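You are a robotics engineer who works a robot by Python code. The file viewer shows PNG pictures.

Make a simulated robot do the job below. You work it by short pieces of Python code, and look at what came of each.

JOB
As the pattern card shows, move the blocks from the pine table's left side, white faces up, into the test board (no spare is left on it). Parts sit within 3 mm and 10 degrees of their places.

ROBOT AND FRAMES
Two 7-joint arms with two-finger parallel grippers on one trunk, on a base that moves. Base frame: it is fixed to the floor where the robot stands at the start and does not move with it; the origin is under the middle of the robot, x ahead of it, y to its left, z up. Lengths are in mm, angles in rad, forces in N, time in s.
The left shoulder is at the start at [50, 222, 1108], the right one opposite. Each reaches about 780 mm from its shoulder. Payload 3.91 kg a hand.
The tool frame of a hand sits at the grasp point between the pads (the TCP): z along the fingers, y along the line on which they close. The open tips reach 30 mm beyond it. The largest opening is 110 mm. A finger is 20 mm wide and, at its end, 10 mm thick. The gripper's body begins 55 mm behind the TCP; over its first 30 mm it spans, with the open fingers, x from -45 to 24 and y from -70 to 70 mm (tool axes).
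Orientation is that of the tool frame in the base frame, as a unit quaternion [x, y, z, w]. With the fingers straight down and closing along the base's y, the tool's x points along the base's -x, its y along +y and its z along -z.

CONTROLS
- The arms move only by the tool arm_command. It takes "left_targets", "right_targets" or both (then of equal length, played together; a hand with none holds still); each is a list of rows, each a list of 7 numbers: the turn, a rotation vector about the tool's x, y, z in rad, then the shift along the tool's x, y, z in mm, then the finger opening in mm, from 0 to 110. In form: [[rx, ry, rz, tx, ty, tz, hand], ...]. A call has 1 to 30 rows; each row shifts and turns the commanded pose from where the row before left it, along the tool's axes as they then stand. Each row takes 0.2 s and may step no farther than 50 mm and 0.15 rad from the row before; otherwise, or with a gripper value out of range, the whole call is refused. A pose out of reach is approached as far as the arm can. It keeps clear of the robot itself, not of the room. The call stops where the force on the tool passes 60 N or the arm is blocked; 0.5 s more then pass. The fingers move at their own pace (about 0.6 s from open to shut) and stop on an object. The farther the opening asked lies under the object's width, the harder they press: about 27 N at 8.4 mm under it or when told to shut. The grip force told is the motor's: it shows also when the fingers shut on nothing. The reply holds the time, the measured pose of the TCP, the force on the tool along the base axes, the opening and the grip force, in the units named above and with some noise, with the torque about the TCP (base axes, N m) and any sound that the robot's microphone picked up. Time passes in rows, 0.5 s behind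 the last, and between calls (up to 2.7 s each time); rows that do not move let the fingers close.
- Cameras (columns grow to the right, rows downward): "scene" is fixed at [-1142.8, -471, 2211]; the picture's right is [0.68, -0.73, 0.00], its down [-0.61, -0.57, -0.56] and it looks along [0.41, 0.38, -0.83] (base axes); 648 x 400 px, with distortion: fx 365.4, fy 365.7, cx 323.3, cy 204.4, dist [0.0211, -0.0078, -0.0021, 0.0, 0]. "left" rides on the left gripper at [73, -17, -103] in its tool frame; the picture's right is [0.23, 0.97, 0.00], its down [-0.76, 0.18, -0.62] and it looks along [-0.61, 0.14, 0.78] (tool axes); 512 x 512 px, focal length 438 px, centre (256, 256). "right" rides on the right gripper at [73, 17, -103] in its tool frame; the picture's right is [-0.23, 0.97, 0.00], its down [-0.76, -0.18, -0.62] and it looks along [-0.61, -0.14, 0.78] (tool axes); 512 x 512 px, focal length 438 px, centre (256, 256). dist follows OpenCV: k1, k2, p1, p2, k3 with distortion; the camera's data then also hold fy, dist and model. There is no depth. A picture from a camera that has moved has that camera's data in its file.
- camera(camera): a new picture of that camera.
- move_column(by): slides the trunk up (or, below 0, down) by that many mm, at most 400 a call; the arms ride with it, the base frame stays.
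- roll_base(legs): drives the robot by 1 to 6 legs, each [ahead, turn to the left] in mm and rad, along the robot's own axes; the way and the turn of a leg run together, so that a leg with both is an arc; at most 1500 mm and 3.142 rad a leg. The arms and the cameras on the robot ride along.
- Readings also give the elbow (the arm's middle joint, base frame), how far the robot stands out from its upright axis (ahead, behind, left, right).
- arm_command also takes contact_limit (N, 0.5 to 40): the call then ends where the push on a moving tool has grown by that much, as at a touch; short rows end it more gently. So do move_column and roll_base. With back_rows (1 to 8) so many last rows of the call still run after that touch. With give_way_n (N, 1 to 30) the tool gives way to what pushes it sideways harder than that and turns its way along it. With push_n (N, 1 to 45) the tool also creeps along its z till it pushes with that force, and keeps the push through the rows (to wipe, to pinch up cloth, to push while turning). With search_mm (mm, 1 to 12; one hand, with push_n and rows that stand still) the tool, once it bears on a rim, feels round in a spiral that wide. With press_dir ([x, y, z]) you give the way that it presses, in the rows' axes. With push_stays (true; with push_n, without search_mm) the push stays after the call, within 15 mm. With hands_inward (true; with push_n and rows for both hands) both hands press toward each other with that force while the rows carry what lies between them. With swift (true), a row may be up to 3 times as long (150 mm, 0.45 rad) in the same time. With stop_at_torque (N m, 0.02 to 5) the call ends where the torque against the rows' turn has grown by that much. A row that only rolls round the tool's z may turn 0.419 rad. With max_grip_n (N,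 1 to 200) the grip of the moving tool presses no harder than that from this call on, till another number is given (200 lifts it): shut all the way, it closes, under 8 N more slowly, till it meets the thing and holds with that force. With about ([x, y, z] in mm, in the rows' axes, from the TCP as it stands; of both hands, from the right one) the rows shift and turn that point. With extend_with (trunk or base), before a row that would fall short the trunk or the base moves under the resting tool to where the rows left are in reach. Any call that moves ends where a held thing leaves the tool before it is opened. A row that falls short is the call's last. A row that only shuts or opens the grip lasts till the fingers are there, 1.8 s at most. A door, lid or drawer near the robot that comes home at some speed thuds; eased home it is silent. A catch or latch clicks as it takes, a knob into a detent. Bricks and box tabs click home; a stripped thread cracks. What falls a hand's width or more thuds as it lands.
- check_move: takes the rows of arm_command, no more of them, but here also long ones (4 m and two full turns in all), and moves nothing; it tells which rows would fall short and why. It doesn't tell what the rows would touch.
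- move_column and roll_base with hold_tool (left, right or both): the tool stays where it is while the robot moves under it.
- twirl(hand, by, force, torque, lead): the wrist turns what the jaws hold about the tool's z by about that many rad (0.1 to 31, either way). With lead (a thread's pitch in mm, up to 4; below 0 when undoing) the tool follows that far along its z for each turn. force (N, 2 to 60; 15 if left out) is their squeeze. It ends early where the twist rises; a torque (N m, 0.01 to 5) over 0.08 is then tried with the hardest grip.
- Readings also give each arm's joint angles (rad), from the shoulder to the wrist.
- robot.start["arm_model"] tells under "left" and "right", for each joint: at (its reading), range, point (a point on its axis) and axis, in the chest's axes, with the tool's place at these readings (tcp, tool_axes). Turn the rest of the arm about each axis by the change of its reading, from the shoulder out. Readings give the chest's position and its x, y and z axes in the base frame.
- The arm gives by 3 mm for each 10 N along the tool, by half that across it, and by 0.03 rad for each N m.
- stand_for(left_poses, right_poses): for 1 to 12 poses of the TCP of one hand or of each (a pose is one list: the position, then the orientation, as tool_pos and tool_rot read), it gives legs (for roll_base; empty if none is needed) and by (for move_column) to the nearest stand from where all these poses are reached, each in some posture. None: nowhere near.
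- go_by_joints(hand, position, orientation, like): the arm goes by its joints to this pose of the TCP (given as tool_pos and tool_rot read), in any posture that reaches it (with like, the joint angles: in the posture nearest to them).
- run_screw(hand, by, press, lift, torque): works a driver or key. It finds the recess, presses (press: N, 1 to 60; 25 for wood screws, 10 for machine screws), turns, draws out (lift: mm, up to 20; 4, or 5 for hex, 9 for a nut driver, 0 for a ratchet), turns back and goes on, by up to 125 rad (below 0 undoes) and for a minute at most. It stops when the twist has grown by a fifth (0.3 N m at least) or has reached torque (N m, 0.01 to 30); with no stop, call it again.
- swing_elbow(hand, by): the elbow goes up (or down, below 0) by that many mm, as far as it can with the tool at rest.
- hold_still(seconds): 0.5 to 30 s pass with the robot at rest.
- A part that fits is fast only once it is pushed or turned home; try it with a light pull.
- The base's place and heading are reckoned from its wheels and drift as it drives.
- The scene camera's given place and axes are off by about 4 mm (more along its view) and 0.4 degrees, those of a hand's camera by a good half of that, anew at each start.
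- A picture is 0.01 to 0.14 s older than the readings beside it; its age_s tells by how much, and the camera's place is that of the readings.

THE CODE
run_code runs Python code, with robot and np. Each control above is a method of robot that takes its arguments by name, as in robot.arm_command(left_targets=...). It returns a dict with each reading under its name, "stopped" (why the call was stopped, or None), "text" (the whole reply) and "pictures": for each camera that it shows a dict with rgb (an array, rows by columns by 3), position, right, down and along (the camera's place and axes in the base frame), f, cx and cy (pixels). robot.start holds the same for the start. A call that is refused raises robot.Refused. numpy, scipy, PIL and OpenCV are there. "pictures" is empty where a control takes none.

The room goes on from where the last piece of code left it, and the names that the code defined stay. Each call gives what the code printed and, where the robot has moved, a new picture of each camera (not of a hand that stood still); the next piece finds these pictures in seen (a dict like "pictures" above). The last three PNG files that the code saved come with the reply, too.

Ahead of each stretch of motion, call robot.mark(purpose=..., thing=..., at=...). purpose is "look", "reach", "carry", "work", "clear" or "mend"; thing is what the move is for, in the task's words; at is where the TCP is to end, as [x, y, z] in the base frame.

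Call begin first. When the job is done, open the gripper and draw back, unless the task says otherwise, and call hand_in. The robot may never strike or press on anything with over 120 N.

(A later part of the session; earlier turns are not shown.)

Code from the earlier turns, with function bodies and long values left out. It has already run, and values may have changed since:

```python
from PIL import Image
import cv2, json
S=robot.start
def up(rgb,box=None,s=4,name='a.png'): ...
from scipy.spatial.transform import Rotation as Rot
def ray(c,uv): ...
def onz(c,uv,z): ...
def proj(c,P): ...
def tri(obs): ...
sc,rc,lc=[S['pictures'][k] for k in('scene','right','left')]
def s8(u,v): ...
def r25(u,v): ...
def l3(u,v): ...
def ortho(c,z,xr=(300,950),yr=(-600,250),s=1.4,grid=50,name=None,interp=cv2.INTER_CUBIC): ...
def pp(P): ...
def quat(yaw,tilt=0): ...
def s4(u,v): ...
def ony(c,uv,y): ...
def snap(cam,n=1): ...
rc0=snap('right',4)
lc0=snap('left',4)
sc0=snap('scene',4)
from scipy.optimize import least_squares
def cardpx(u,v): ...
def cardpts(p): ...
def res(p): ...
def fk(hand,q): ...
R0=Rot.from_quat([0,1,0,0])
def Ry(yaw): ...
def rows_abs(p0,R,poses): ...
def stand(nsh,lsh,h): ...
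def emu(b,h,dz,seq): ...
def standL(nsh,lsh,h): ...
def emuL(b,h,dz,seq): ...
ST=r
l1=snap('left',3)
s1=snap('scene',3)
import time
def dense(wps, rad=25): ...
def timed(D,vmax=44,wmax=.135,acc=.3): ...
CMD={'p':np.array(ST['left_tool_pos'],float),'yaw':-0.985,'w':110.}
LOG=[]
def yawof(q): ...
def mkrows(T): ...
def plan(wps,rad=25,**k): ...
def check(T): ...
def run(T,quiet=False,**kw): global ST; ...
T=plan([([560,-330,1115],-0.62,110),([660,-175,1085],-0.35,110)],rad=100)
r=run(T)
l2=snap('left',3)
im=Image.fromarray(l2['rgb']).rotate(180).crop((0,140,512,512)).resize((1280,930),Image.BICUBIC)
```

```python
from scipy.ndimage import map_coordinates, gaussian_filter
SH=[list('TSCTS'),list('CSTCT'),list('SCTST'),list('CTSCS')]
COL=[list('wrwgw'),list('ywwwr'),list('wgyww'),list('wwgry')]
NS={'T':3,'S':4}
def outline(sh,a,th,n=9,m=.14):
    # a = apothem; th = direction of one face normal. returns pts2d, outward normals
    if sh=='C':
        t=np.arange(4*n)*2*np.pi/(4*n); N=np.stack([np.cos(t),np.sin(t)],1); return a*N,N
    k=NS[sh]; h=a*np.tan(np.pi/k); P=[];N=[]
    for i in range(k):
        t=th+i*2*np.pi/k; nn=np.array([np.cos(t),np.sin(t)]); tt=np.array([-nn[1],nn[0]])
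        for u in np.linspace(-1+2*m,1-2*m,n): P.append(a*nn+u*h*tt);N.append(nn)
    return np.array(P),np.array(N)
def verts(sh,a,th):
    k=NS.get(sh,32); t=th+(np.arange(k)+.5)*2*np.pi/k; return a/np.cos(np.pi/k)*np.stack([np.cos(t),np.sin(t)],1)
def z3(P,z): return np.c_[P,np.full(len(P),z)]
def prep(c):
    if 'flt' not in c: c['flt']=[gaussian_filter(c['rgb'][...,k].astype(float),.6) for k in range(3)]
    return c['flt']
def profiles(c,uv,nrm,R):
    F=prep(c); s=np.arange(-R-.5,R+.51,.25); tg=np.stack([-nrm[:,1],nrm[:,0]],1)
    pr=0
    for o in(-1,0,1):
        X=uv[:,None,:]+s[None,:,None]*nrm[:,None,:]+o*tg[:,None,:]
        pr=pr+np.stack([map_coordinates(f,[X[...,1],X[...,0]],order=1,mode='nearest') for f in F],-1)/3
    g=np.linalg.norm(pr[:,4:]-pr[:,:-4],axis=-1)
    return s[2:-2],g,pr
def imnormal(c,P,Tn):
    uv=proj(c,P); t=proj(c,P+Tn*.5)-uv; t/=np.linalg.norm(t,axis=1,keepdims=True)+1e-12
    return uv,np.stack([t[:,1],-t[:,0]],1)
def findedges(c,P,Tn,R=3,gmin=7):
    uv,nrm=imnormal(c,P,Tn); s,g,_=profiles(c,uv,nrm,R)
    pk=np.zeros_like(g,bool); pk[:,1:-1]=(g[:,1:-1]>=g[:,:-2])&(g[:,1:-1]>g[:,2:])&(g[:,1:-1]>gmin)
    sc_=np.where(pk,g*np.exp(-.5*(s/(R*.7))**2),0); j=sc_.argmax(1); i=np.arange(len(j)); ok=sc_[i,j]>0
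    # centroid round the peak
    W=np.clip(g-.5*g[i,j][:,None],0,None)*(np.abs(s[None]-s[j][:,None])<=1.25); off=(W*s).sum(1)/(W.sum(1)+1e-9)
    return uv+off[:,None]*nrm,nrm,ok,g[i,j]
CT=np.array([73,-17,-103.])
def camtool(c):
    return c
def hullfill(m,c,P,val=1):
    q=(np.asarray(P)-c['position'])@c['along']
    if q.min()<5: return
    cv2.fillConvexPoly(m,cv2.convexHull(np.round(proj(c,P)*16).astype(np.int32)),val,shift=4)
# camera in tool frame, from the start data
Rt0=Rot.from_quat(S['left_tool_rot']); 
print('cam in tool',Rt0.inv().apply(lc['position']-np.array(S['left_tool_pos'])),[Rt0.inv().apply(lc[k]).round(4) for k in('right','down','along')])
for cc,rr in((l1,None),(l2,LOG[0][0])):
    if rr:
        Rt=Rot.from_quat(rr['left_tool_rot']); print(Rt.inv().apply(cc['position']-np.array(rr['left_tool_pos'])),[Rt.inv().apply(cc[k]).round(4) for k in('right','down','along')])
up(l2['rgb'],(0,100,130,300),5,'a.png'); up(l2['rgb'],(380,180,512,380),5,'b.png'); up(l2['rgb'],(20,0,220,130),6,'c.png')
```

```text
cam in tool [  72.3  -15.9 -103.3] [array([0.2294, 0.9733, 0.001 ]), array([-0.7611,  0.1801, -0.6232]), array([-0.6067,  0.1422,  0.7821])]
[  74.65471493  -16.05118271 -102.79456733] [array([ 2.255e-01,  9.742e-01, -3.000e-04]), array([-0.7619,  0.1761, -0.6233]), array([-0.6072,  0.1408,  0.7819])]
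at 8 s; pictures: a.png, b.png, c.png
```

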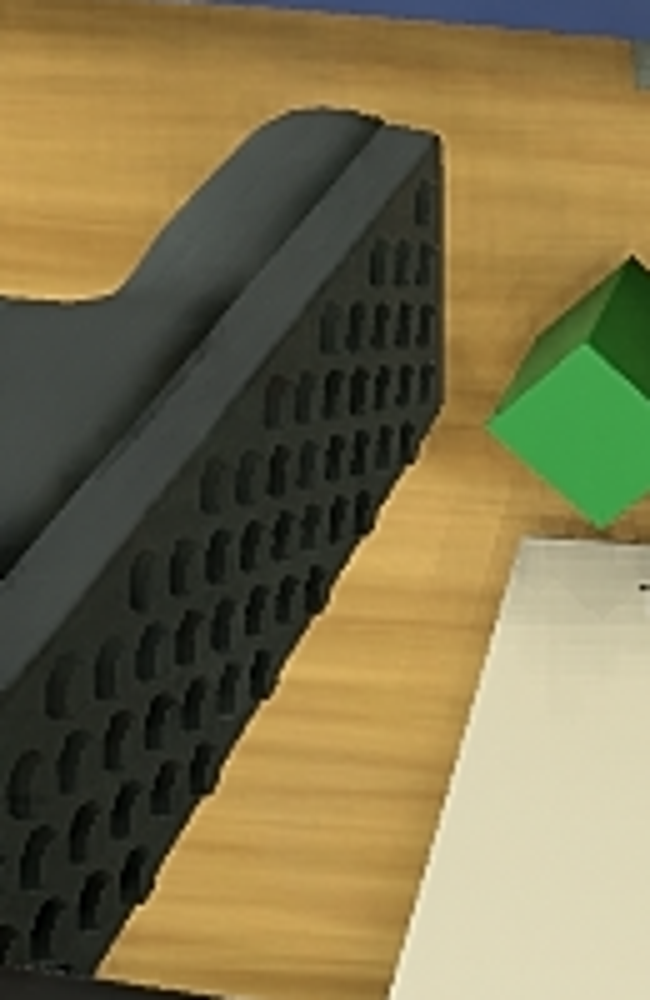

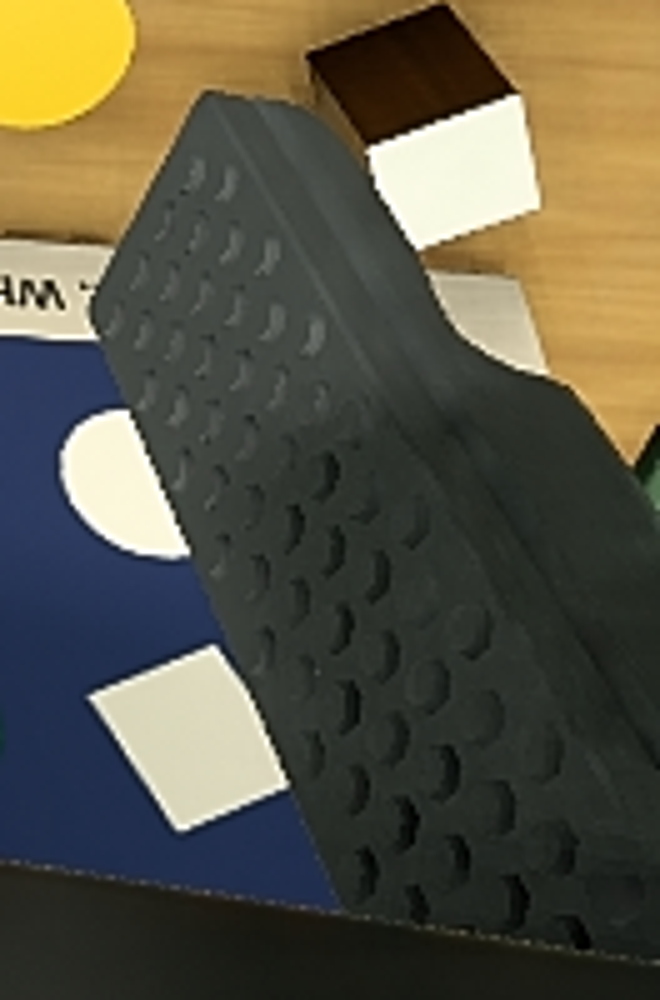

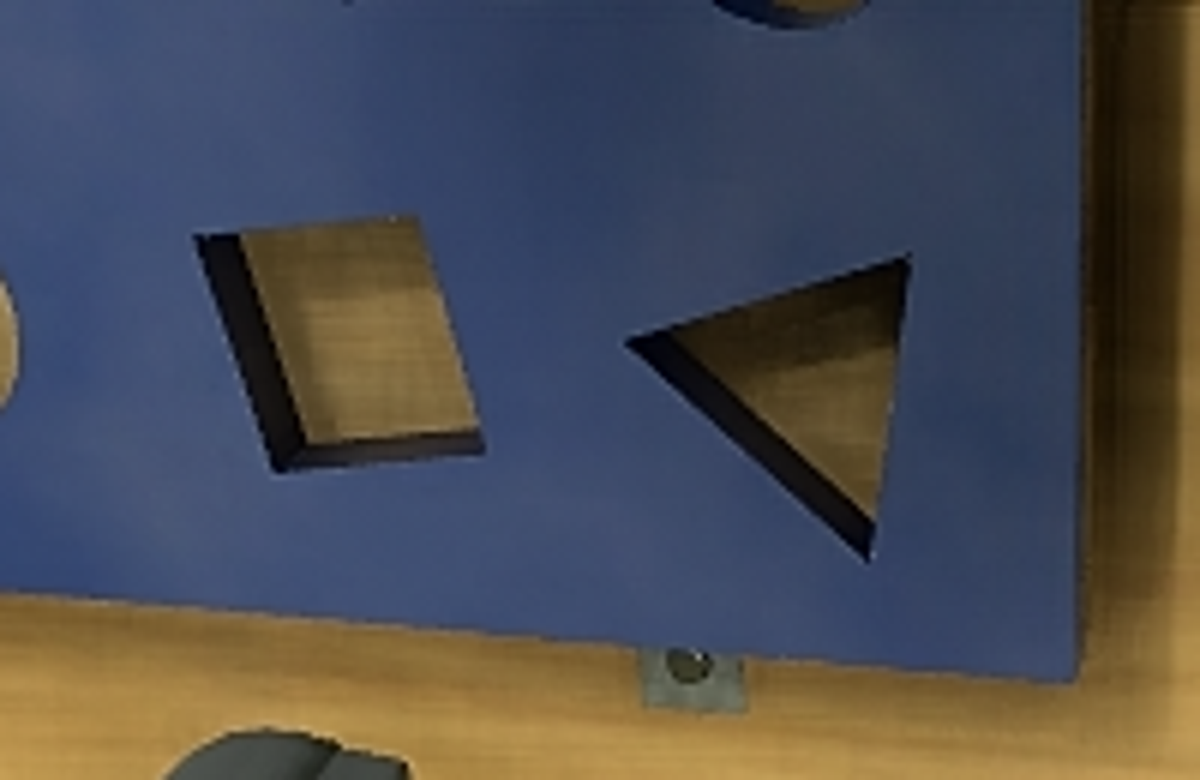

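```python
def orthon(r,d,a):
    M=np.stack([r,d,a],1); U,_,Vt=np.linalg.svd(M); return U@Vt
RC=orthon(np.array([0.2279,0.9737,0.0]),np.array([-0.7617,0.1783,-0.6229]),np.array([-0.6065,0.1420,0.7823]))
CT=np.array([73.3,-16.6,-103.])
def mkcam(p,R,rgb=None,flt=None):
    c={'position':np.array(p,float),'right':R[:,0],'down':R[:,1],'along':R[:,2],'f':437.7,'cx':255.5,'cy':255.5}
    if rgb is not None: c['rgb']=rgb
    return c
tc=mkcam(CT,RC)
for uv,y in(((87.5,126.5),-55),((88.1,180.1),-55),((420.5,197.5),55),((397.5,242.5),55)):
    print(ony(tc,uv,y).round(1), onz(tc,uv,30).round(1))
# finger outline points on the near face (x=+10)
def onx(c,uv,x):
    d=ray(c,uv); o=np.asarray(c['position']); return o+d*((x-o[0])/d[0])
for uv in((77,124.5),(64,121.5),(52,124),(24,159),(0,159),(0,217),(0,238)): print(uv,onx(tc,uv,10).round(1))
for uv in((430,199.5),(443,202),(452,212),(472,247),(493,256),(511,281)): print(uv,onx(tc,uv,10).round(1))
```

```text
[  9.9 -55.   27.5] [  8.7 -55.7  30. ]
[ -9.4 -55.   27.8] [-10.8 -55.6  30. ]
[11.4 55.  24.6] [ 8.8 58.  30. ]
[-7.4 55.  23.7] [-11.4  58.6  30. ]
(77, 124.5) [ 10.  -58.   27.1]
(64, 121.5) [ 10.  -61.9  27.2]
(52, 124) [ 10.  -64.3  23.9]
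(24, 159) [ 10.  -63.3   1.1]
(0, 159) [ 10.  -68.2  -1.2]
(0, 217) [ 10.  -58.2 -24.2]
(0, 238) [ 10.  -55.3 -30.9]
(430, 199.5) [10.  60.2 27.5]
(443, 202) [10.  65.2 27.7]
(452, 212) [10.  66.3 21.7]
(472, 247) [10.  65.4  2. ]
(493, 256) [10.  71.1 -0.7]
(511, 281) [ 10.   71.5 -11.8]
at 8 s; pictures: none, as the robot has not moved
```

```python
PV={(0,0):[(388,116),(487,99),(423,22)],(0,1):[(549,149),(623,147),(624,72),(550,70)],(0,3):[(842,143),(942,133),(899,226)],(0,4):[(998,185),(1063,146),(1097,211),(1034,247)],
(1,1):[(504,270),(549,208),(609,255),(563,314)],(1,2):[(651,291),(742,240),(739,344)],(1,4):[(590,669),(655,701),(595,741)],(2,0):[(329,359),(402,340),(418,414),(347,432)],(2,2):[(692,388),(624,465),(725,484)],
(2,3):[(803,430),(879,446),(863,519),(789,503)],(2,4):[(558,782),(631,797),(582,851)],(3,1):[(440,553),(540,528),(513,628)],(3,2):[(656,546),(704,604),(648,650),(598,594)],(3,4):[(941,609),(1007,642),(974,708),(907,674)]}
def th_from_verts(V):
    V=np.array(V,float); V=V-V.mean(0); k=len(V); a=np.arctan2(V[:,1],V[:,0]); return np.angle(np.exp(1j*k*(a+np.pi/k)).sum())/k
PTH=np.zeros((4,5))
for k,v in PV.items(): PTH[k]=th_from_verts([(-r_,-c_) for c_,r_ in v])-np.radians(-11)
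print(np.degrees(PTH).round())
BD={'pitch':60.,'aC':17.3,'aS':14.4,'aT':11.3,'th':PTH.copy(),'off':np.zeros((4,5,2))}
def R2(a): return np.array([[np.cos(a),-np.sin(a)],[np.sin(a),np.cos(a)]])
def pocket(bp,i,j,B=None):
    B=B or BD
    return np.array(bp[:2])+R2(bp[3])@(np.array([(1.5-i),(2-j)])*B['pitch']+B['off'][i,j]), B['th'][i,j]+bp[3]
def boardpts(bp,B=None,n=9):
    B=B or BD; P=[];Tn=[];ID=[]
    for i in range(4):
        for j in range(5):
            c0,th=pocket(bp,i,j,B); p,nn=outline(SH[i][j],B['a'+SH[i][j]],th,n)
            P.append(z3(p+c0,bp[2])); Tn.append(z3(np.c_[-nn[:,1],nn[:,0]],0)); ID+= [i*5+j]*len(p)
    return np.concatenate(P),np.concatenate(Tn),np.array(ID)
def handmask(w):
    m=np.zeros((512,512),np.uint8)
    cv2.fillPoly(m,[np.array([(0,286),(512,366),(512,512),(0,512)])],1)
    for sg in(-1,1):
        y0=sg*(w/2-2)+1
        for za,zb,t in((-70,4,20),(4,30,14.5)):
            hullfill(m,tc,[(x,y,z) for x in(-11.5,12) for y in(y0,y0+sg*t) for z in(za,zb)])
    return m
def visible(c,P,m):
    uv=proj(c,P); ok=(uv>4).all(1)&(uv<507).all(1)&((P-c['position'])@c['along']>20)
    q=np.clip(np.round(uv).astype(int),0,511); return ok&(m[q[:,1],q[:,0]]==0)
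def overlay(c,items,name,box=(0,0,512,400),s=2.4):
    im=np.array(Image.fromarray(c['rgb']).crop(box).resize((int((box[2]-box[0])*s),int((box[3]-box[1])*s)),Image.BICUBIC))
    for uv,col in items:
        for u in np.atleast_2d(uv):
            q=((u+.5-box[:2])*s-.5)*16
            if np.abs(q).max()<1e6: cv2.circle(im,(int(q[0]),int(q[1])),18,col,-1,cv2.LINE_AA,4)
    if name: Image.fromarray(im).save(name)
    return im
def fitboard(c,bp,m,Rs=(8,5,3,2),free=(0,1,2,3),use=None):
    bp=np.array(bp,float); free=list(free)
    for R in Rs:
        P,Tn,ID=boardpts(bp); v=visible(c,P,m)
        if use is not None: v&=np.isin(ID,use)
        idx=np.where(v)[0]; e,nr,ok,g=findedges(c,P[idx],Tn[idx],R); idx,e,nr=idx[ok],e[ok],nr[ok]
        def f(x):
            b=bp.copy(); b[free]=x; return ((proj(c,boardpts(b)[0][idx])-e)*nr).sum(1)
        s=least_squares(f,bp[free],loss='cauchy',f_scale=max(.4,R/6),x_scale=np.array([1,1,1,.01])[free]); bp[free]=s.x
    return bp,(idx,e,nr),s.fun
m110=handmask(110)
for c in(l1,l2,rc0): c['cx']=c['cy']=255.5
b_r,o_r,f_r=fitboard(rc0,[555,-348,815,np.radians(-11)],m110[:,::-1].copy())
b1,o1,f1=fitboard(l1,[552,-367,820,np.radians(-11.5)],m110)
b2,o2,f2=fitboard(l2,[560,-360,817,np.radians(-11.3)],m110)
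for b,f in((b_r,f_r),(b1,f1),(b2,f2)): print(b.round(3),len(f),np.median(np.abs(f)))
overlay(rc0,[(proj(rc0,boardpts(b_r)[0]),(255,0,0))],'a.png');overlay(l1,[(proj(l1,boardpts(b1)[0]),(255,0,0))],'b.png',(180,0,512,230),3.5);overlay(l2,[(proj(l2,boardpts(b2)[0]),(255,0,0))],'c.png',(0,0,230,130),5);
```

```text
[[-39.  11.   0.  16.  41.]
 [  0. -26.  40.   0. -15.]
 [ 25.   0.  60.  -1.  -1.]
 [  0.  25.  51.   0. -16.]]
[ 5.58235e+02 -3.46578e+02  8.15933e+02 -1.90000e-01] 536 0.16929948103821496
[ 5.53879e+02 -3.66242e+02  8.19351e+02 -2.07000e-01] 297 0.35446643645549913
[ 5.61005e+02 -3.56322e+02  8.20618e+02 -2.08000e-01] 79 0.34161054688048276
at 8 s; pictures: a.png, b.png, c.png
```

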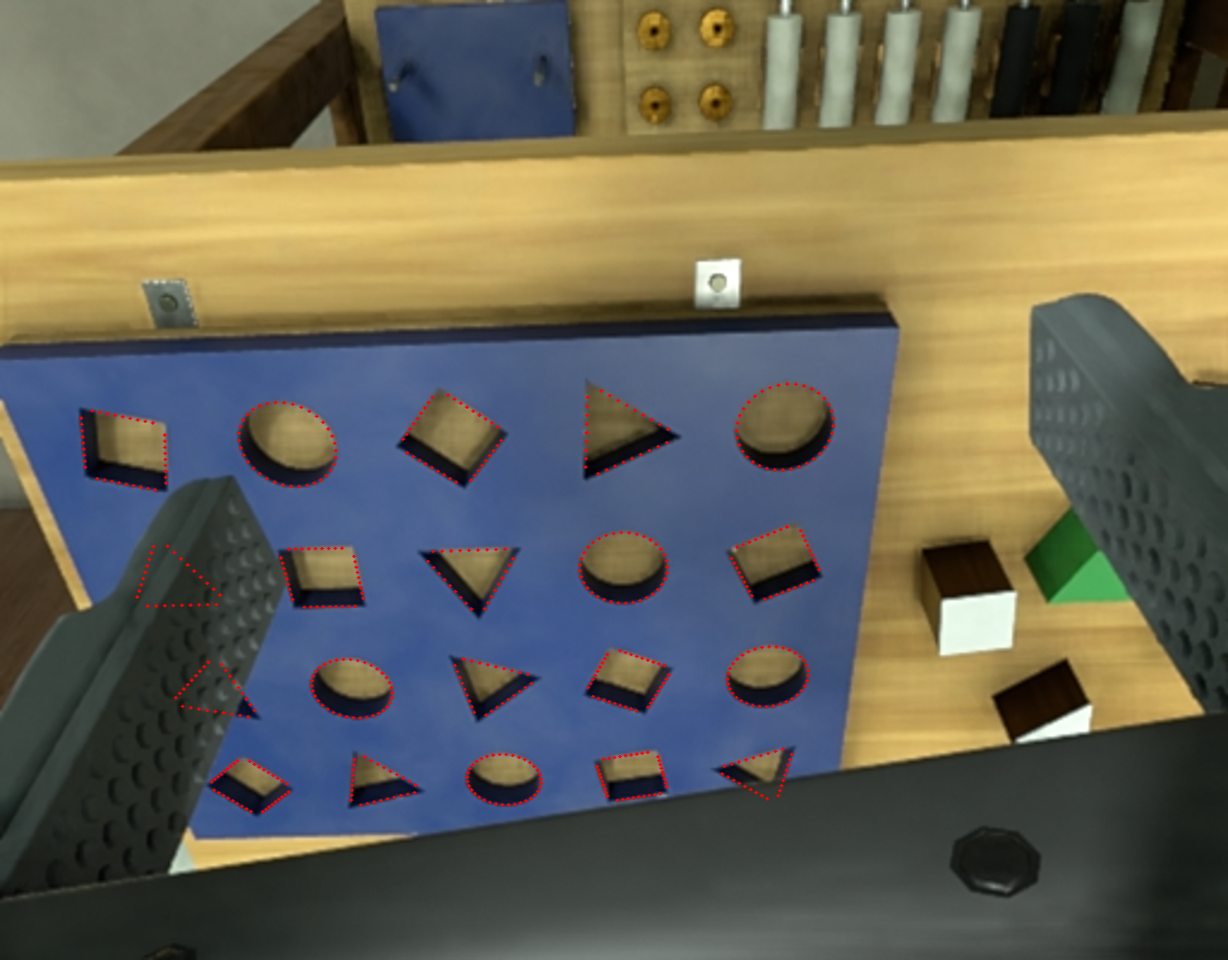

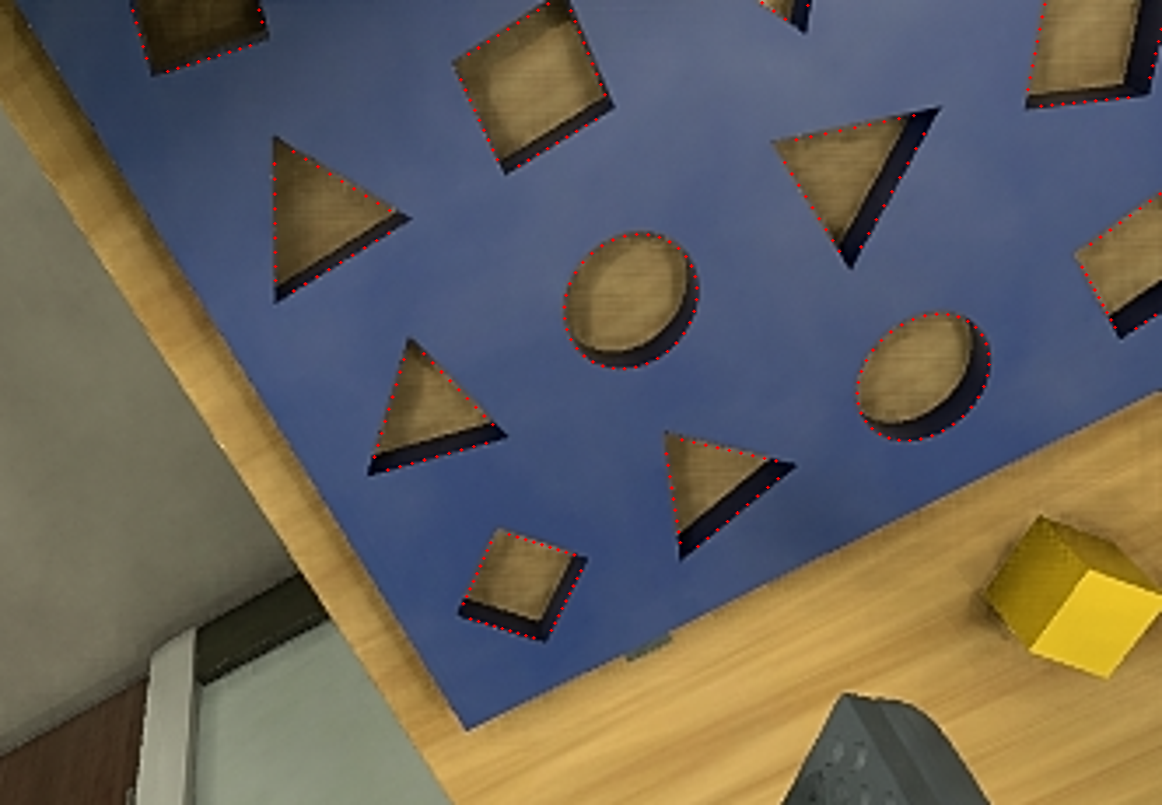

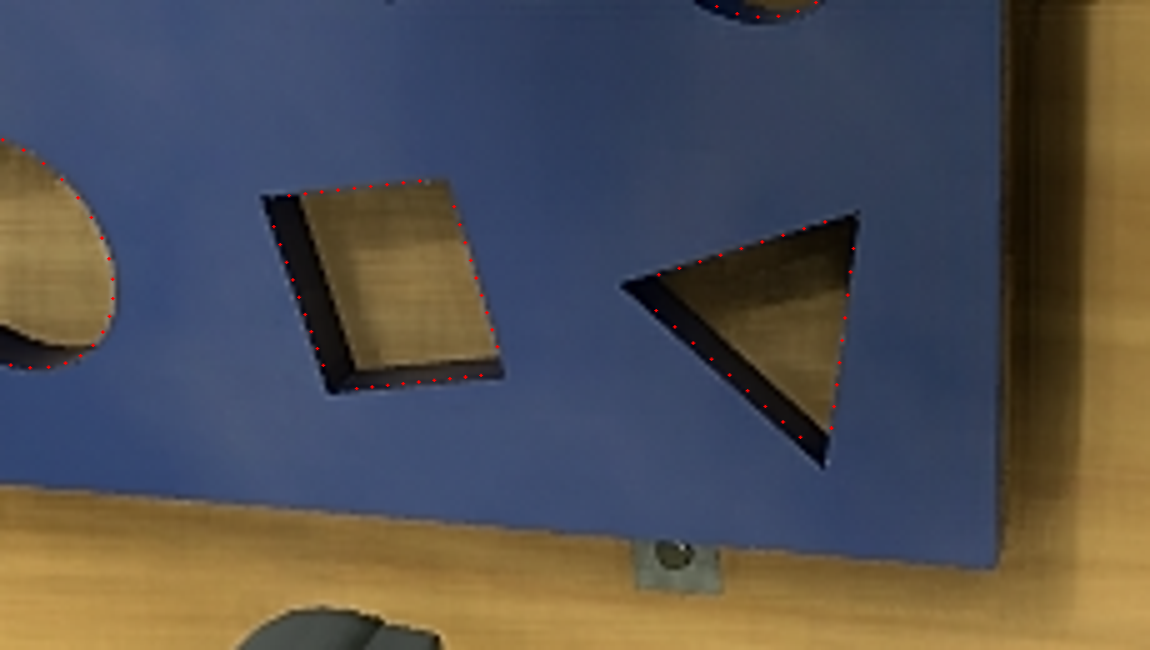

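```python
G={'bp':np.array([560,-367,806,-0.207]),'zt':792.,'h':35.,'bC':16.8,'bS':13.8,'bT':10.7,'ext':np.zeros(6)}
for k in('pitch','aC','aS','aT'): BD[k]*=62/60
BLK={}
def addblk(name,sh,col,xy,th=0): BLK[name]={'sh':sh,'col':col,'xy':np.array(xy,float),'th':float(th),'state':'table'}
def from_l2(pts):
    o=np.array([[920-r_/2.2,130-c_/2.2,835] for c_,r_ in pts]); return onz(l2,proj(l2,o),827)[:,:2]
for name,pts in {'yT':[(354,336),(313,404),(394,405)],'rT1':[(652,325),(582,364),(651,407)],'wT1':[(547,502),(540,582),(614,548)],
 'gS1':[(706,219),(760,240),(738,295),(682,273)],'gS2':[(990,290),(1020,341),(967,372),(937,319)],'wS1':[(225,154),(283,136),(303,194),(246,213)],
 'yC1':[(440,258)],'yC2':[(593,238)],'gC':[(489,405)],'wC1':[(830,316)],'wT2':[(187,300),(269,299),(229,371)],'wS2':[(353,551),(412,537),(426,596),(367,610)]}.items():
    V=from_l2(pts); addblk(name,name[1],name[0],V.mean(0),th_from_verts(V) if len(V)>1 else 0)
o=np.array([[950-r_/1.8,-150-c_/1.8,815] for c_,r_ in[(430,326),(454,372),(409,396),(385,350)]]); V=onz(l1,proj(l1,o),827)[:,:2]; addblk('yS','S','y',V.mean(0),th_from_verts(V))
def blockpts(sh,a,xy,th,z0,z1,campos,n=9,Rb=None,sel=None):
    p,nn=outline(sh,a,th,n); p=p+xy; tg=z3(np.c_[-nn[:,1],nn[:,0]],0)
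    P=[z3(p,z1),z3(p,z0)];Tn=[tg,tg]
    dv=campos[:2]-p; fac=(dv*nn).sum(1)/np.linalg.norm(campos-P[1],axis=1)
    ok=[(fac>.10)|(fac<-.0),fac>.10]; kind=[np.zeros(len(p)),np.ones(len(p))]
    if sh!='C':
        k=NS[sh]; V=verts(sh,a,th)+xy; ff=fac[n//2::n]
        for i in range(k):
            zz=np.linspace(z0+5,z1-5,5); P.append(np.c_[np.tile(V[i],(5,1)),zz]); Tn.append(np.tile([0,0,1.],(5,1)))
            f0,f1=ff[i],ff[(i+1)%k]; ok.append(np.full(5,(max(f0,f1)>.1)&((min(f0,f1)<0)|(min(f0,f1)>.1)))); kind.append(np.full(5,2))
    return np.concatenate(P),np.concatenate(Tn),np.concatenate(ok),np.concatenate(kind)
def inside(sh,a,xy,th,Q,mg):
    d=Q[...,:2]-xy
    if sh=='C': return np.linalg.norm(d,axis=-1)<a+mg
    t=th+np.arange(NS[sh])*2*np.pi/NS[sh]; return (d@np.stack([np.cos(t),np.sin(t)])).max(-1)<a+mg
def occluded(c,P,skip=(),mg=2.5):
    occ=np.zeros(len(P),bool); zs=np.linspace(G['zt'],G['zt']+G['h'],8); o=c['position']
    t=np.clip((zs[None]-P[:,2:3])/(o[2]-P[:,2:3]),0,1); Q=P[:,None]+t[...,None]*(o-P)[:,None]
    for nme,b in BLK.items():
        if nme in skip or b['state']=='held': continue
        occ|=inside(b['sh'],G['b'+b['sh']],b['xy'],b['th'],Q,mg).any(1)
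    return occ
def bpts(b,c,g=None,n=9):
    g=g or G; return blockpts(b['sh'],g['b'+b['sh']],b['xy'],b['th'],g['zt'],g['zt']+g['h'],c['position'],n)
def fitblock(c,name,m,Rs=(5,3,2),coarse=0,cth=0.15):
    b=dict(BLK[name]); x=np.r_[b['xy'],b['th']]
    def mk(x): return {**b,'xy':x[:2],'th':x[2]}
    def vis(x):
        P,Tn,ok,kd=bpts(mk(x),c); ok=ok&visible(c,P,m)&~occluded(c,P,(name,))
        if b['state']=='placed': ok&=kd==0
        return P,Tn,ok
    if coarse:
        F=prep(c); 
        if 'gm' not in c: c['gm']=[(gaussian_filter(f,1.3,order=(0,1)),gaussian_filter(f,1.3,order=(1,0))) for f in F]
        best=(-1,x)
        gr=np.arange(-coarse,coarse+.1,1.); DX=np.array([(i,j,0) for i in gr for j in gr])
        for dth in([0] if b['sh']=='C' else np.arange(-cth,cth+.01,.05)):
            x1=x+[0,0,dth]; P,Tn,ok=vis(x1)
            if ok.sum()<8: continue
            uv,nr=imnormal(c,P[ok],Tn[ok]); U=proj(c,P[ok][None]+DX[:,None])
            e=np.sqrt(sum((map_coordinates(gx,[U[...,1],U[...,0]],order=1)*nr[:,0]+map_coordinates(gy,[U[...,1],U[...,0]],order=1)*nr[:,1])**2 for gx,gy in c['gm']))
            scv=np.minimum(e,14).mean(1); j=scv.argmax()
            if scv[j]>best[0]: best=(scv[j],x1+DX[j])
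        x=best[1]
    fr=[0,1] if b['sh']=='C' else [0,1,2]
    for R in Rs:
        P,Tn,ok=vis(x); idx=np.where(ok)[0]
        if len(idx)<12: return None
        e,nr,k,g=findedges(c,P[idx],Tn[idx],R); idx,e,nr=idx[k],e[k],nr[k]
        if len(idx)<12: return None
        def f(y):
            z=x.copy(); z[fr]=y; return ((proj(c,bpts(mk(z),c)[0][idx])-e)*nr).sum(1)
        s=least_squares(f,x[fr],loss='cauchy',f_scale=max(.5,R/5),x_scale=np.array([1,1,.05])[fr]); x[fr]=s.x
    return x,(idx,e,nr),s.fun
def toolof(c):
    Rc=orthon(c['right'],c['down'],c['along']); Rt=Rc@RC.T; return c['position']-Rt@CT,Rt
def viewcam(v,ext=None,dv=None):
    ext=G['ext'] if ext is None else ext; dv=v['d'] if dv is None else dv
    Rt=Rot.from_rotvec(dv[3:]).as_matrix()@v['R']; p=v['p']+dv[:3]
    c=mkcam(p+Rt@(CT+ext[:3]),Rt@Rot.from_rotvec(ext[3:]).as_matrix()@RC,v['rgb']); c['flt']=v['flt']; c['tp']=p; c['tR']=Rt
    return c
def mkview(c,w):
    p,Rt=toolof(c); return {'p':p,'R':Rt,'d':np.zeros(6),'rgb':c['rgb'],'flt':prep(c),'w':w,'obs':{},'cmd':dict(CMD)}
VIEWS=[mkview(l1,110),mkview(l2,110)]
def observe(v,names=None,coarse=0,board=True,Rs=(8,5,3,2),m=None,verbose=True):
    c=viewcam(v); m=handmask(v['w']) if m is None else m; v['obs']={}; out={}
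    if board:
        P,Tn,ID=boardpts(G['bp']); vv=visible(c,P,m)&~occluded(c,P)
        if vv.sum()>25:
            b,o,f=fitboard2(c,G['bp'],m,Rs); v['obs']['board']=o; out['board']=b
            if verbose: print('board',(b-G['bp']).round(3),len(f),np.median(np.abs(f)).round(2))
    for nme in (names if names is not None else [k for k,b in BLK.items() if b['state']=='table']):
        r_=fitblock(c,nme,m,coarse=coarse)
        if r_ is None: continue
        x,o,f=r_; v['obs'][nme]=o; out[nme]=x
        if verbose: print(nme,x.round(2),'d',(x-np.r_[BLK[nme]['xy'],BLK[nme]['th']]).round(2),len(f),np.median(np.abs(f)).round(2))
    return out
def fitboard2(c,bp,m,Rs=(8,5,3,2),free=(0,1,2,3),extra=None):
    bp=np.array(bp,float); b0=bp.copy(); free=list(free)
    for R in Rs:
        P,Tn,ID=boardpts(bp); v=visible(c,P,m)&~occluded(c,P)
        if extra is not None: v&=extra(P,ID)
        idx=np.where(v)[0]; e,nr,ok,g=findedges(c,P[idx],Tn[idx],R); idx,e,nr=idx[ok],e[ok],nr[ok]
        L=z3((P[idx,:2]-bp[:2])@R2(bp[3]),0)
        def f(x):
            b=bp.copy(); b[free]=x; Q=z3(L[:,:2]@R2(b[3]).T+b[:2],b[2]); return np.r_[((proj(c,Q)-e)*nr).sum(1),((b-b0)/[20,20,5,.03])[free]]
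        s=least_squares(f,bp[free],loss='cauchy',f_scale=max(.4,R/6),x_scale=np.array([1,1,1,.01])[free]); bp[free]=s.x
    return bp,(idx,e,nr),s.fun[:len(idx)]
def show(v,name,box=(0,0,512,380),s=2.4,c=None):
    c=c or viewcam(v); it=[]
    P=boardpts(G['bp'])[0]; it.append((proj(c,P),(255,0,0)))
    for nme,b in BLK.items():
        if b['state']=='held': continue
        P,Tn,ok,kd=bpts(b,c); ok&=(P-c['position'])@c['along']>20; it.append((proj(c,P[ok]),(255,0,255)))
    for k,(idx,e,nr) in v['obs'].items(): it.append((e,(0,255,255)))
    overlay(c,it,name,box,s)
for v in VIEWS:
    out=observe(v,coarse=3)
    for k,x in out.items():
        if k!='board': BLK[k]['xy']=x[:2];BLK[k]['th']=x[2]
show(VIEWS[0],'a.png');show(VIEWS[1],'b.png')
```

```text
board [-1.379  2.331 -0.456  0.   ] 297 0.35
yS [ 7.3970e+02 -3.8314e+02  4.9000e-01] d [0.04 0.75 0.01] 61 0.46
board [ 2.120e-01  4.206e+00  2.153e+00 -1.000e-03] 79 0.33
yT [750.73 -26.66   1.04] d [ 0.6   1.05 -0.  ] 32 0.17
rT1 [ 7.5892e+02 -1.5419e+02  5.1000e-01] d [1.19 1.21 0.01] 32 0.14
wT1 [ 6.7610e+02 -1.2559e+02 -6.1000e-01] d [ 1.42  1.29 -0.  ] 46 0.19
gS1 [ 8.0761e+02 -1.9731e+02 -3.7000e-01] d [-0.6   1.4   0.01] 41 0.12
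gS2 [ 7.7450e+02 -3.1782e+02  5.4000e-01] d [0.55 0.36 0.02] 68 0.29
wS1 [8.4605e+02 1.5210e+01 3.4000e-01] d [-0.49  1.37  0.02] 36 0.32
yC1 [808.56 -66.75   0.  ] d [0.94 1.1  0.  ] 49 0.12
yC2 [ 817.49 -138.31    0.  ] d [0.56 0.66 0.  ] 49 0.15
gC [739.75 -89.41   0.  ] d [0.46 1.21 0.  ] 47 0.15
wC1 [ 781.24 -248.93    0.  ] d [0.56 0.21 0.  ] 47 0.33
wT2 [ 7.7812e+02  3.0490e+01 -3.0000e-02] d [ 0.88 -0.06 -0.04] 31 0.31
wS2 [ 6.6178e+02 -4.4110e+01  2.4000e-01] d [0.83 0.25 0.01] 33 0.12
at 8 s; pictures: a.png, b.png
```

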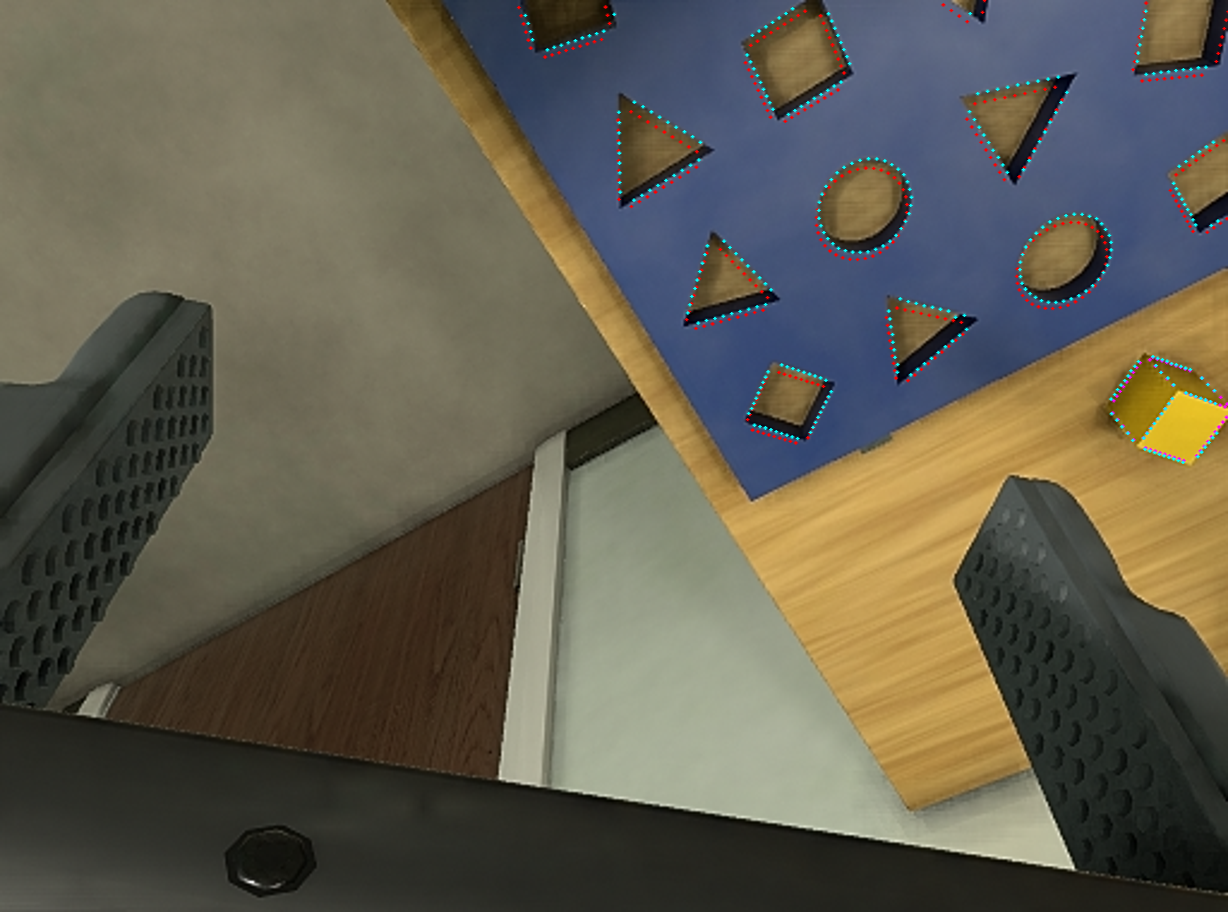

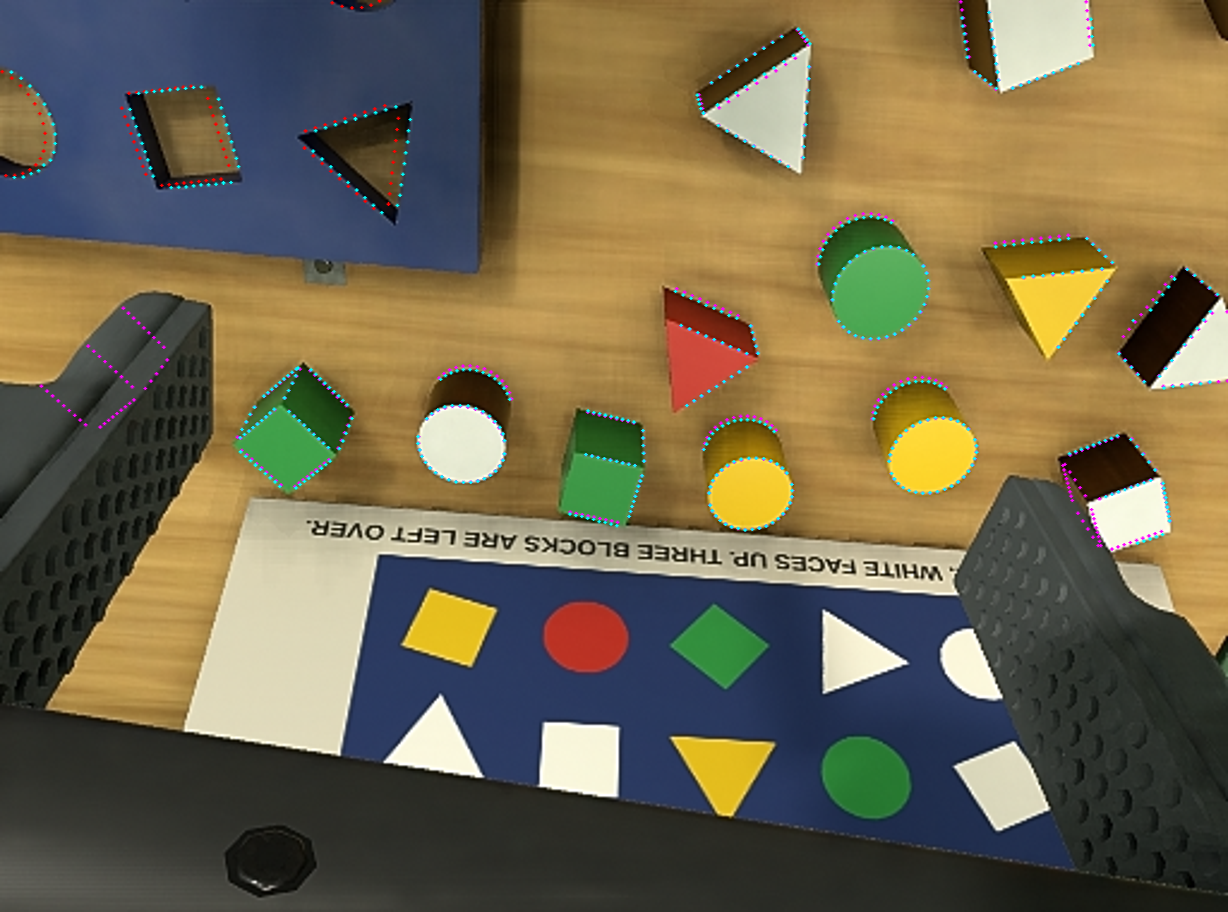

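```python
import scipy.sparse as sp
ANG=[(i,j) for i in range(4) for j in range(5) if SH[i][j]!='C']
def bundle(views,verbose=True,fixpitch=None,sigv=(.6,.0012)):
    names=sorted({k for v in views for k in v['obs'] if k!='board'})
    x0=np.r_[G['bp'],G['zt'],G['h'],G['bC'],G['bS'],G['bT'],G['ext'],BD['pitch'],BD['aC'],BD['aS'],BD['aT'],[BD['th'][k] for k in ANG]]
    ng=len(x0)
    x0=np.r_[x0,np.concatenate([v['d'] for v in views]),np.concatenate([np.r_[PICK0.get(k,BLK[k])['xy'],PICK0.get(k,BLK[k])['th']] for k in names]) if names else []]
    nb=ng+6*len(views)
    def unpack(x):
        g={'bp':x[:4],'zt':x[4],'h':x[5],'bC':x[6],'bS':x[7],'bT':x[8],'ext':x[9:15]}
        B={'pitch':x[15],'aC':x[16],'aS':x[17],'aT':x[18],'th':BD['th'].copy(),'off':BD['off']}
        for k,t in zip(ANG,x[19:ng]): B['th'][k]=t
        return g,B
    def f(x,spars=False):
        g,B=unpack(x); out=[];dep=[]; PB=boardpts(g['bp'],B)[0]
        for iv,v in enumerate(views):
            c=viewcam(v,g['ext'],x[ng+6*iv:ng+6*iv+6]); dv=list(range(ng+6*iv,ng+6*iv+6))
            for k,(idx,e,nr) in v['obs'].items():
                if k=='board': P=PB; dd=list(range(4))+list(range(9,ng))
                else:
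                    o=nb+3*names.index(k); P=bpts({'sh':BLK[k]['sh'],'xy':x[o:o+2],'th':x[o+2]},c,g)[0]; dd=list(range(4,15))+[o,o+1,o+2]
                out.append(((proj(c,P[idx])-e)*nr).sum(1)/.6); dep.append(dd+dv)
        n_im=sum(map(len,out))
        for iv,v in enumerate(views):
            out.append(x[ng+6*iv:ng+6*iv+6]/np.repeat(sigv,3)); dep.append(list(range(ng+6*iv,ng+6*iv+6)))
        out.append(g['ext']/np.repeat([2.5,.004],3)); dep.append(list(range(9,15)))
        out.append(np.array([(x[2]-x[4]-THICK[0])/THICK[1],(x[15]-fixpitch)/.01 if fixpitch else 0])); dep.append([2,4,15])
        out.append((x-x0)/SCL/30); dep.append(None)
        r_=np.concatenate(out)
        if spars:
            M=sp.lil_matrix((len(r_),len(x)),dtype=int); o=0
            for a,d in zip(out,dep):
                if d is None: M[o+np.arange(len(x)),np.arange(len(x))]=1
                else: M[o:o+len(a),d]=1
                o+=len(a)
            return M,n_im
        r_[:n_im]=np.sign(r_[:n_im])*np.sqrt(2*np.log1p(r_[:n_im]**2/2)) if ROB[0] else r_[:n_im]
        return r_
    SCL=np.ones(len(x0)); SCL[3]=.01; SCL[12:15]=.003; SCL[19:ng]=.02
    for iv in range(len(views)): SCL[ng+6*iv+3:ng+6*iv+6]=.003
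    SCL[nb+2::3]=.03
    M,n_im=f(x0,True)
    from scipy.optimize._numdiff import approx_derivative, group_columns
    grp=group_columns(M); x=x0.copy()
    ROB=[False]
    for it in range(8):
        r_=f(x); J=approx_derivative(lambda y:f(x+y*SCL),np.zeros(len(x)),method='2-point',abs_step=1e-4,sparsity=(M,grp)).toarray()
        w=np.ones(len(r_)); 
        if it>0: w[:n_im]=1/(1+(r_[:n_im]/1.2)**2)
        A=J.T@(J*w[:,None]); d=-np.linalg.solve(A,J.T@(w*r_)); x=x+d*SCL
        if np.abs(d).max()<.01 and it>2: break
    sd=np.sqrt(np.diag(np.linalg.inv(A)))*SCL; r_=f(x)
    g,B=unpack(x); G.update(g); BD.update(B)
    for iv,v in enumerate(views): v['d']=x[ng+6*iv:ng+6*iv+6]
    for i,k in enumerate(names):
        b=PICK0.get(k,BLK[k]); b['xy']=x[nb+3*i:nb+3*i+2]; b['th']=x[nb+3*i+2]
    if verbose:
        np.set_printoptions(suppress=True,linewidth=200)
        print('med res px',np.median(np.abs(r_[:n_im]))*.6)
        for nme,a,s_ in zip('bx by bz bpsi zt h bC bS bT ex ey ez erx ery erz pitch aC aS aT'.split(),x,sd): print('%s %.3f(%.3f)'%(nme,a,s_),end='; ')
        print(); print('angles',np.degrees(x[19:ng]).round(1))
        for v in views[-6:]: print(' view d',v['d'][:3].round(2),(v['d'][3:]*1000).round(1))
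PICK0={}; THICK=[14,2]
t0=time.time(); bundle(VIEWS); print(time.time()-t0)
for v in VIEWS: observe(v,verbose=False,Rs=(3,2))
bundle(VIEWS)
```

```text
med res px 0.11093083777836323
bx 558.692(2.457); by -362.243(2.256); bz 804.909(3.370); bpsi -0.211(0.003); zt 790.803(3.837); h 32.765(0.313); bC 16.834(0.142); bS 14.423(0.119); bT 11.045(0.097); ex -0.039(2.272); ey 0.801(1.770); ez -0.017(2.475); erx -0.001(0.002); ery 0.005(0.002); erz 0.001(0.003); pitch 62.070(0.346); aC 18.104(0.119); aS 15.354(0.099); aT 12.194(0.084); 
angles [-40.1  10.2  15.1  39.9 -24.7  40.  -15.   24.7  59.8   0.   -0.2  25.4  51.1 -14.8]
 view d [ 0.07 -0.05 -0.01] [-0.4 -0.6 -0.8]
 view d [-0.07  0.04  0.01] [0.1 1.2 0.7]
7.340665102005005
med res px 0.09224043135279682
bx 559.212(2.457); by -362.267(2.256); bz 804.646(3.371); bpsi -0.211(0.003); zt 790.640(3.837); h 32.159(0.304); bC 16.943(0.143); bS 14.452(0.119); bT 11.088(0.097); ex 0.086(2.271); ey 0.847(1.770); ez -0.005(2.475); erx -0.001(0.002); ery 0.004(0.002); erz 0.001(0.003); pitch 62.131(0.346); aC 18.137(0.119); aS 15.364(0.099); aT 12.206(0.084); 
angles [-40.1  10.1  15.   39.9 -24.6  40.  -15.   24.7  59.8   0.   -0.2  25.4  51.1 -14.7]
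 view d [ 0.07 -0.05 -0.06] [-0.2 -0.4 -0.9]
 view d [-0.07  0.05  0.06] [0.1 0.8 0.8]
at 8 s; pictures: none, as the robot has not moved
```

```python
for k in ANG: BD['th'][k]=np.radians(5*np.round(np.degrees(BD['th'][k])/5))
b_r,o_r,f_r=fitboard(rc0,[567,-350.7,804,-0.19],m110[:,::-1].copy()); print(b_r)
dpsi=G['bp'][3]-b_r[3]; Rz=Rot.from_euler('z',dpsi).as_matrix(); tz=np.r_[G['bp'][:2],0]-Rz@np.r_[b_r[:2],0]
def movecam(c,dz=0,dxy=(0,0)):
    d=dict(c); d['position']=Rz@c['position']+tz+[*dxy,dz]
    for k in('right','down','along'): d[k]=Rz@c[k]
    return d
lc0['cx']=lc0['cy']=255.5
lcn=movecam(lc0); rcn=movecam(rc0,G['bp'][2]-b_r[2]); scn=movecam(sc0)
ztop=G['zt']+G['h']
def from_l0(pts):
    o=np.array([[780-r_/3.5,180-c_/3.5,828] for c_,r_ in pts]); return onz(lcn,proj(lc0,o),ztop)[:,:2]
for name,pts in {'rT2':[(165,779),(97,890),(227,892)],'rC':[(530,880)],'wT3':[(211,485),(184,615),(309,574)],'wT4':[(443,381),(388,504),(519,491)],'rS':[(222,196),(315,229),(280,317),(191,288)],'wS3':[(743,760),(708,853),(801,888),(836,795)]}.items():
    V=from_l0(pts); addblk(name,name[1],name[0],V.mean(0),th_from_verts(V) if len(V)>1 else 0)
o=np.array([[700-r_/2.6,-80-c_/2.6,815] for c_,r_ in[(137,215),(215,221),(210,301),(133,296)]]); V=onz(rcn,proj(rc0,o),ztop)[:,:2]; addblk('wS4','S','w',V.mean(0),th_from_verts(V))
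print('yT by first left view',from_l0([(625,52),(562,163),(690,160)]).mean(0),BLK['yT']['xy'])
# scene camera offset from known blocks
def scxy(x,y): return onz(scn,proj(sc0,np.array([x,y,828.])),ztop)[:2]
off=np.mean([BLK[k]['xy']-scxy(*p) for k,p in(('wS2',(658,-18)),('wS4',(597,-138)),('rC',(527,29)),('wS3',(541,-38)),('wT4',(647,53)))],0); print(off)
addblk('wC2','C','w',scxy(595,-5)+off); addblk('wC3','C','w',scxy(511,-85)+off); addblk('gT','T','g',scxy(581,-93)+off,0)
o=np.array([[700-r_/2.6,-80-c_/2.6,815] for c_,r_ in[(100,270),(49,330),(10,256)]]); V=onz(rcn,proj(rc0,o),ztop)[:,:2]; print(V)
d=V[1]-V[0]; d/=np.linalg.norm(d); th=np.arctan2(d[1],d[0])+np.pi/2; BLK['gT']['th']=th
print(BLK['gT']['xy'],np.degrees(th))
for k in('rT2','rC','wT3','wT4','rS','yT','wT2'):
    r_=fitblock(lcn,k,m110,coarse=3); print(k,r_[0]-np.r_[BLK[k]['xy'],BLK[k]['th']],np.median(abs(r_[2])))
    if k not in('yT','wT2'): BLK[k]['xy']=r_[0][:2];BLK[k]['th']=r_[0][2]
vv={'obs':{}}
show(vv,'a.png',c=lcn); show(vv,'b.png',c=rcn)
def drawmap(name='c.png',extra=()):
    s=1.6; im=np.full((int(560*s),int(760*s),3),120,np.uint8)
    px=lambda P:np.round(np.stack([(190-P[...,1])*s,(950-P[...,0])*s],-1)).astype(np.int32)
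    cl={'w':(255,255,255),'r':(220,40,40),'g':(30,190,60),'y':(250,220,0)}
    for i in range(4):
        for j in range(5):
            c0,th=pocket(G['bp'],i,j); cv2.polylines(im,[px(verts(SH[i][j],BD['a'+SH[i][j]],th)+c0)],True,cl[COL[i][j]],2)
    for k,b in BLK.items():
        cv2.fillPoly(im,[px(verts(b['sh'],G['b'+b['sh']],b['th'])+b['xy'])],cl[b['col']]); cv2.putText(im,k,tuple((px(b['xy'])+[-14,4]).tolist()),0,.45,(0,0,0),1)
    for P in extra: cv2.polylines(im,[px(np.array(P))],True,(0,0,200),1)
    Image.fromarray(im).save(name)
CARD=onz(l2,proj(l2,np.array([[920-121/2.2,130-227/2.2,835],[920-287/2.2,130-1024/2.2,835]])),G['zt'])[:,:2]; print('card foot',CARD)
drawmap(extra=[CARD])
```

```text
[ 567.60737132 -350.81737949  803.6127943    -0.19083418]
yT by first left view [748.1535543  -15.75956103] [751.39008783 -23.8732941 ]
[-2.9223268  -7.38510706]
[[ 586.41785057 -132.61300279]
 [ 564.18920544 -112.94840248]
 [ 592.36747726  -98.80555162]]
[ 580.9963627  -110.95076395] 228.5023765392462
rT2 [ 0.37051798  0.74999236 -0.00709649] 0.14729402005806005
rC [0.48834052 0.48964122 0.        ] 0.15221683474267012
wT3 [0.62604826 0.5342417  0.00372587] 0.15947722452308866
wT4 [0.77372964 0.43549964 0.00400178] 0.14462184065149658
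rS [0.61462848 0.41653226 0.00931521] 0.2513166628193278
yT [-2.34651813  8.691245    0.00518305] 0.05459573062892671
wT2 [7.93949558 3.32564661 0.04819887] 0.26763470684429536
card foot [[ 899.97469889   50.88847364]
 [ 815.08931833 -356.95163132]]
at 8 s; pictures: a.png, b.png, c.png
```

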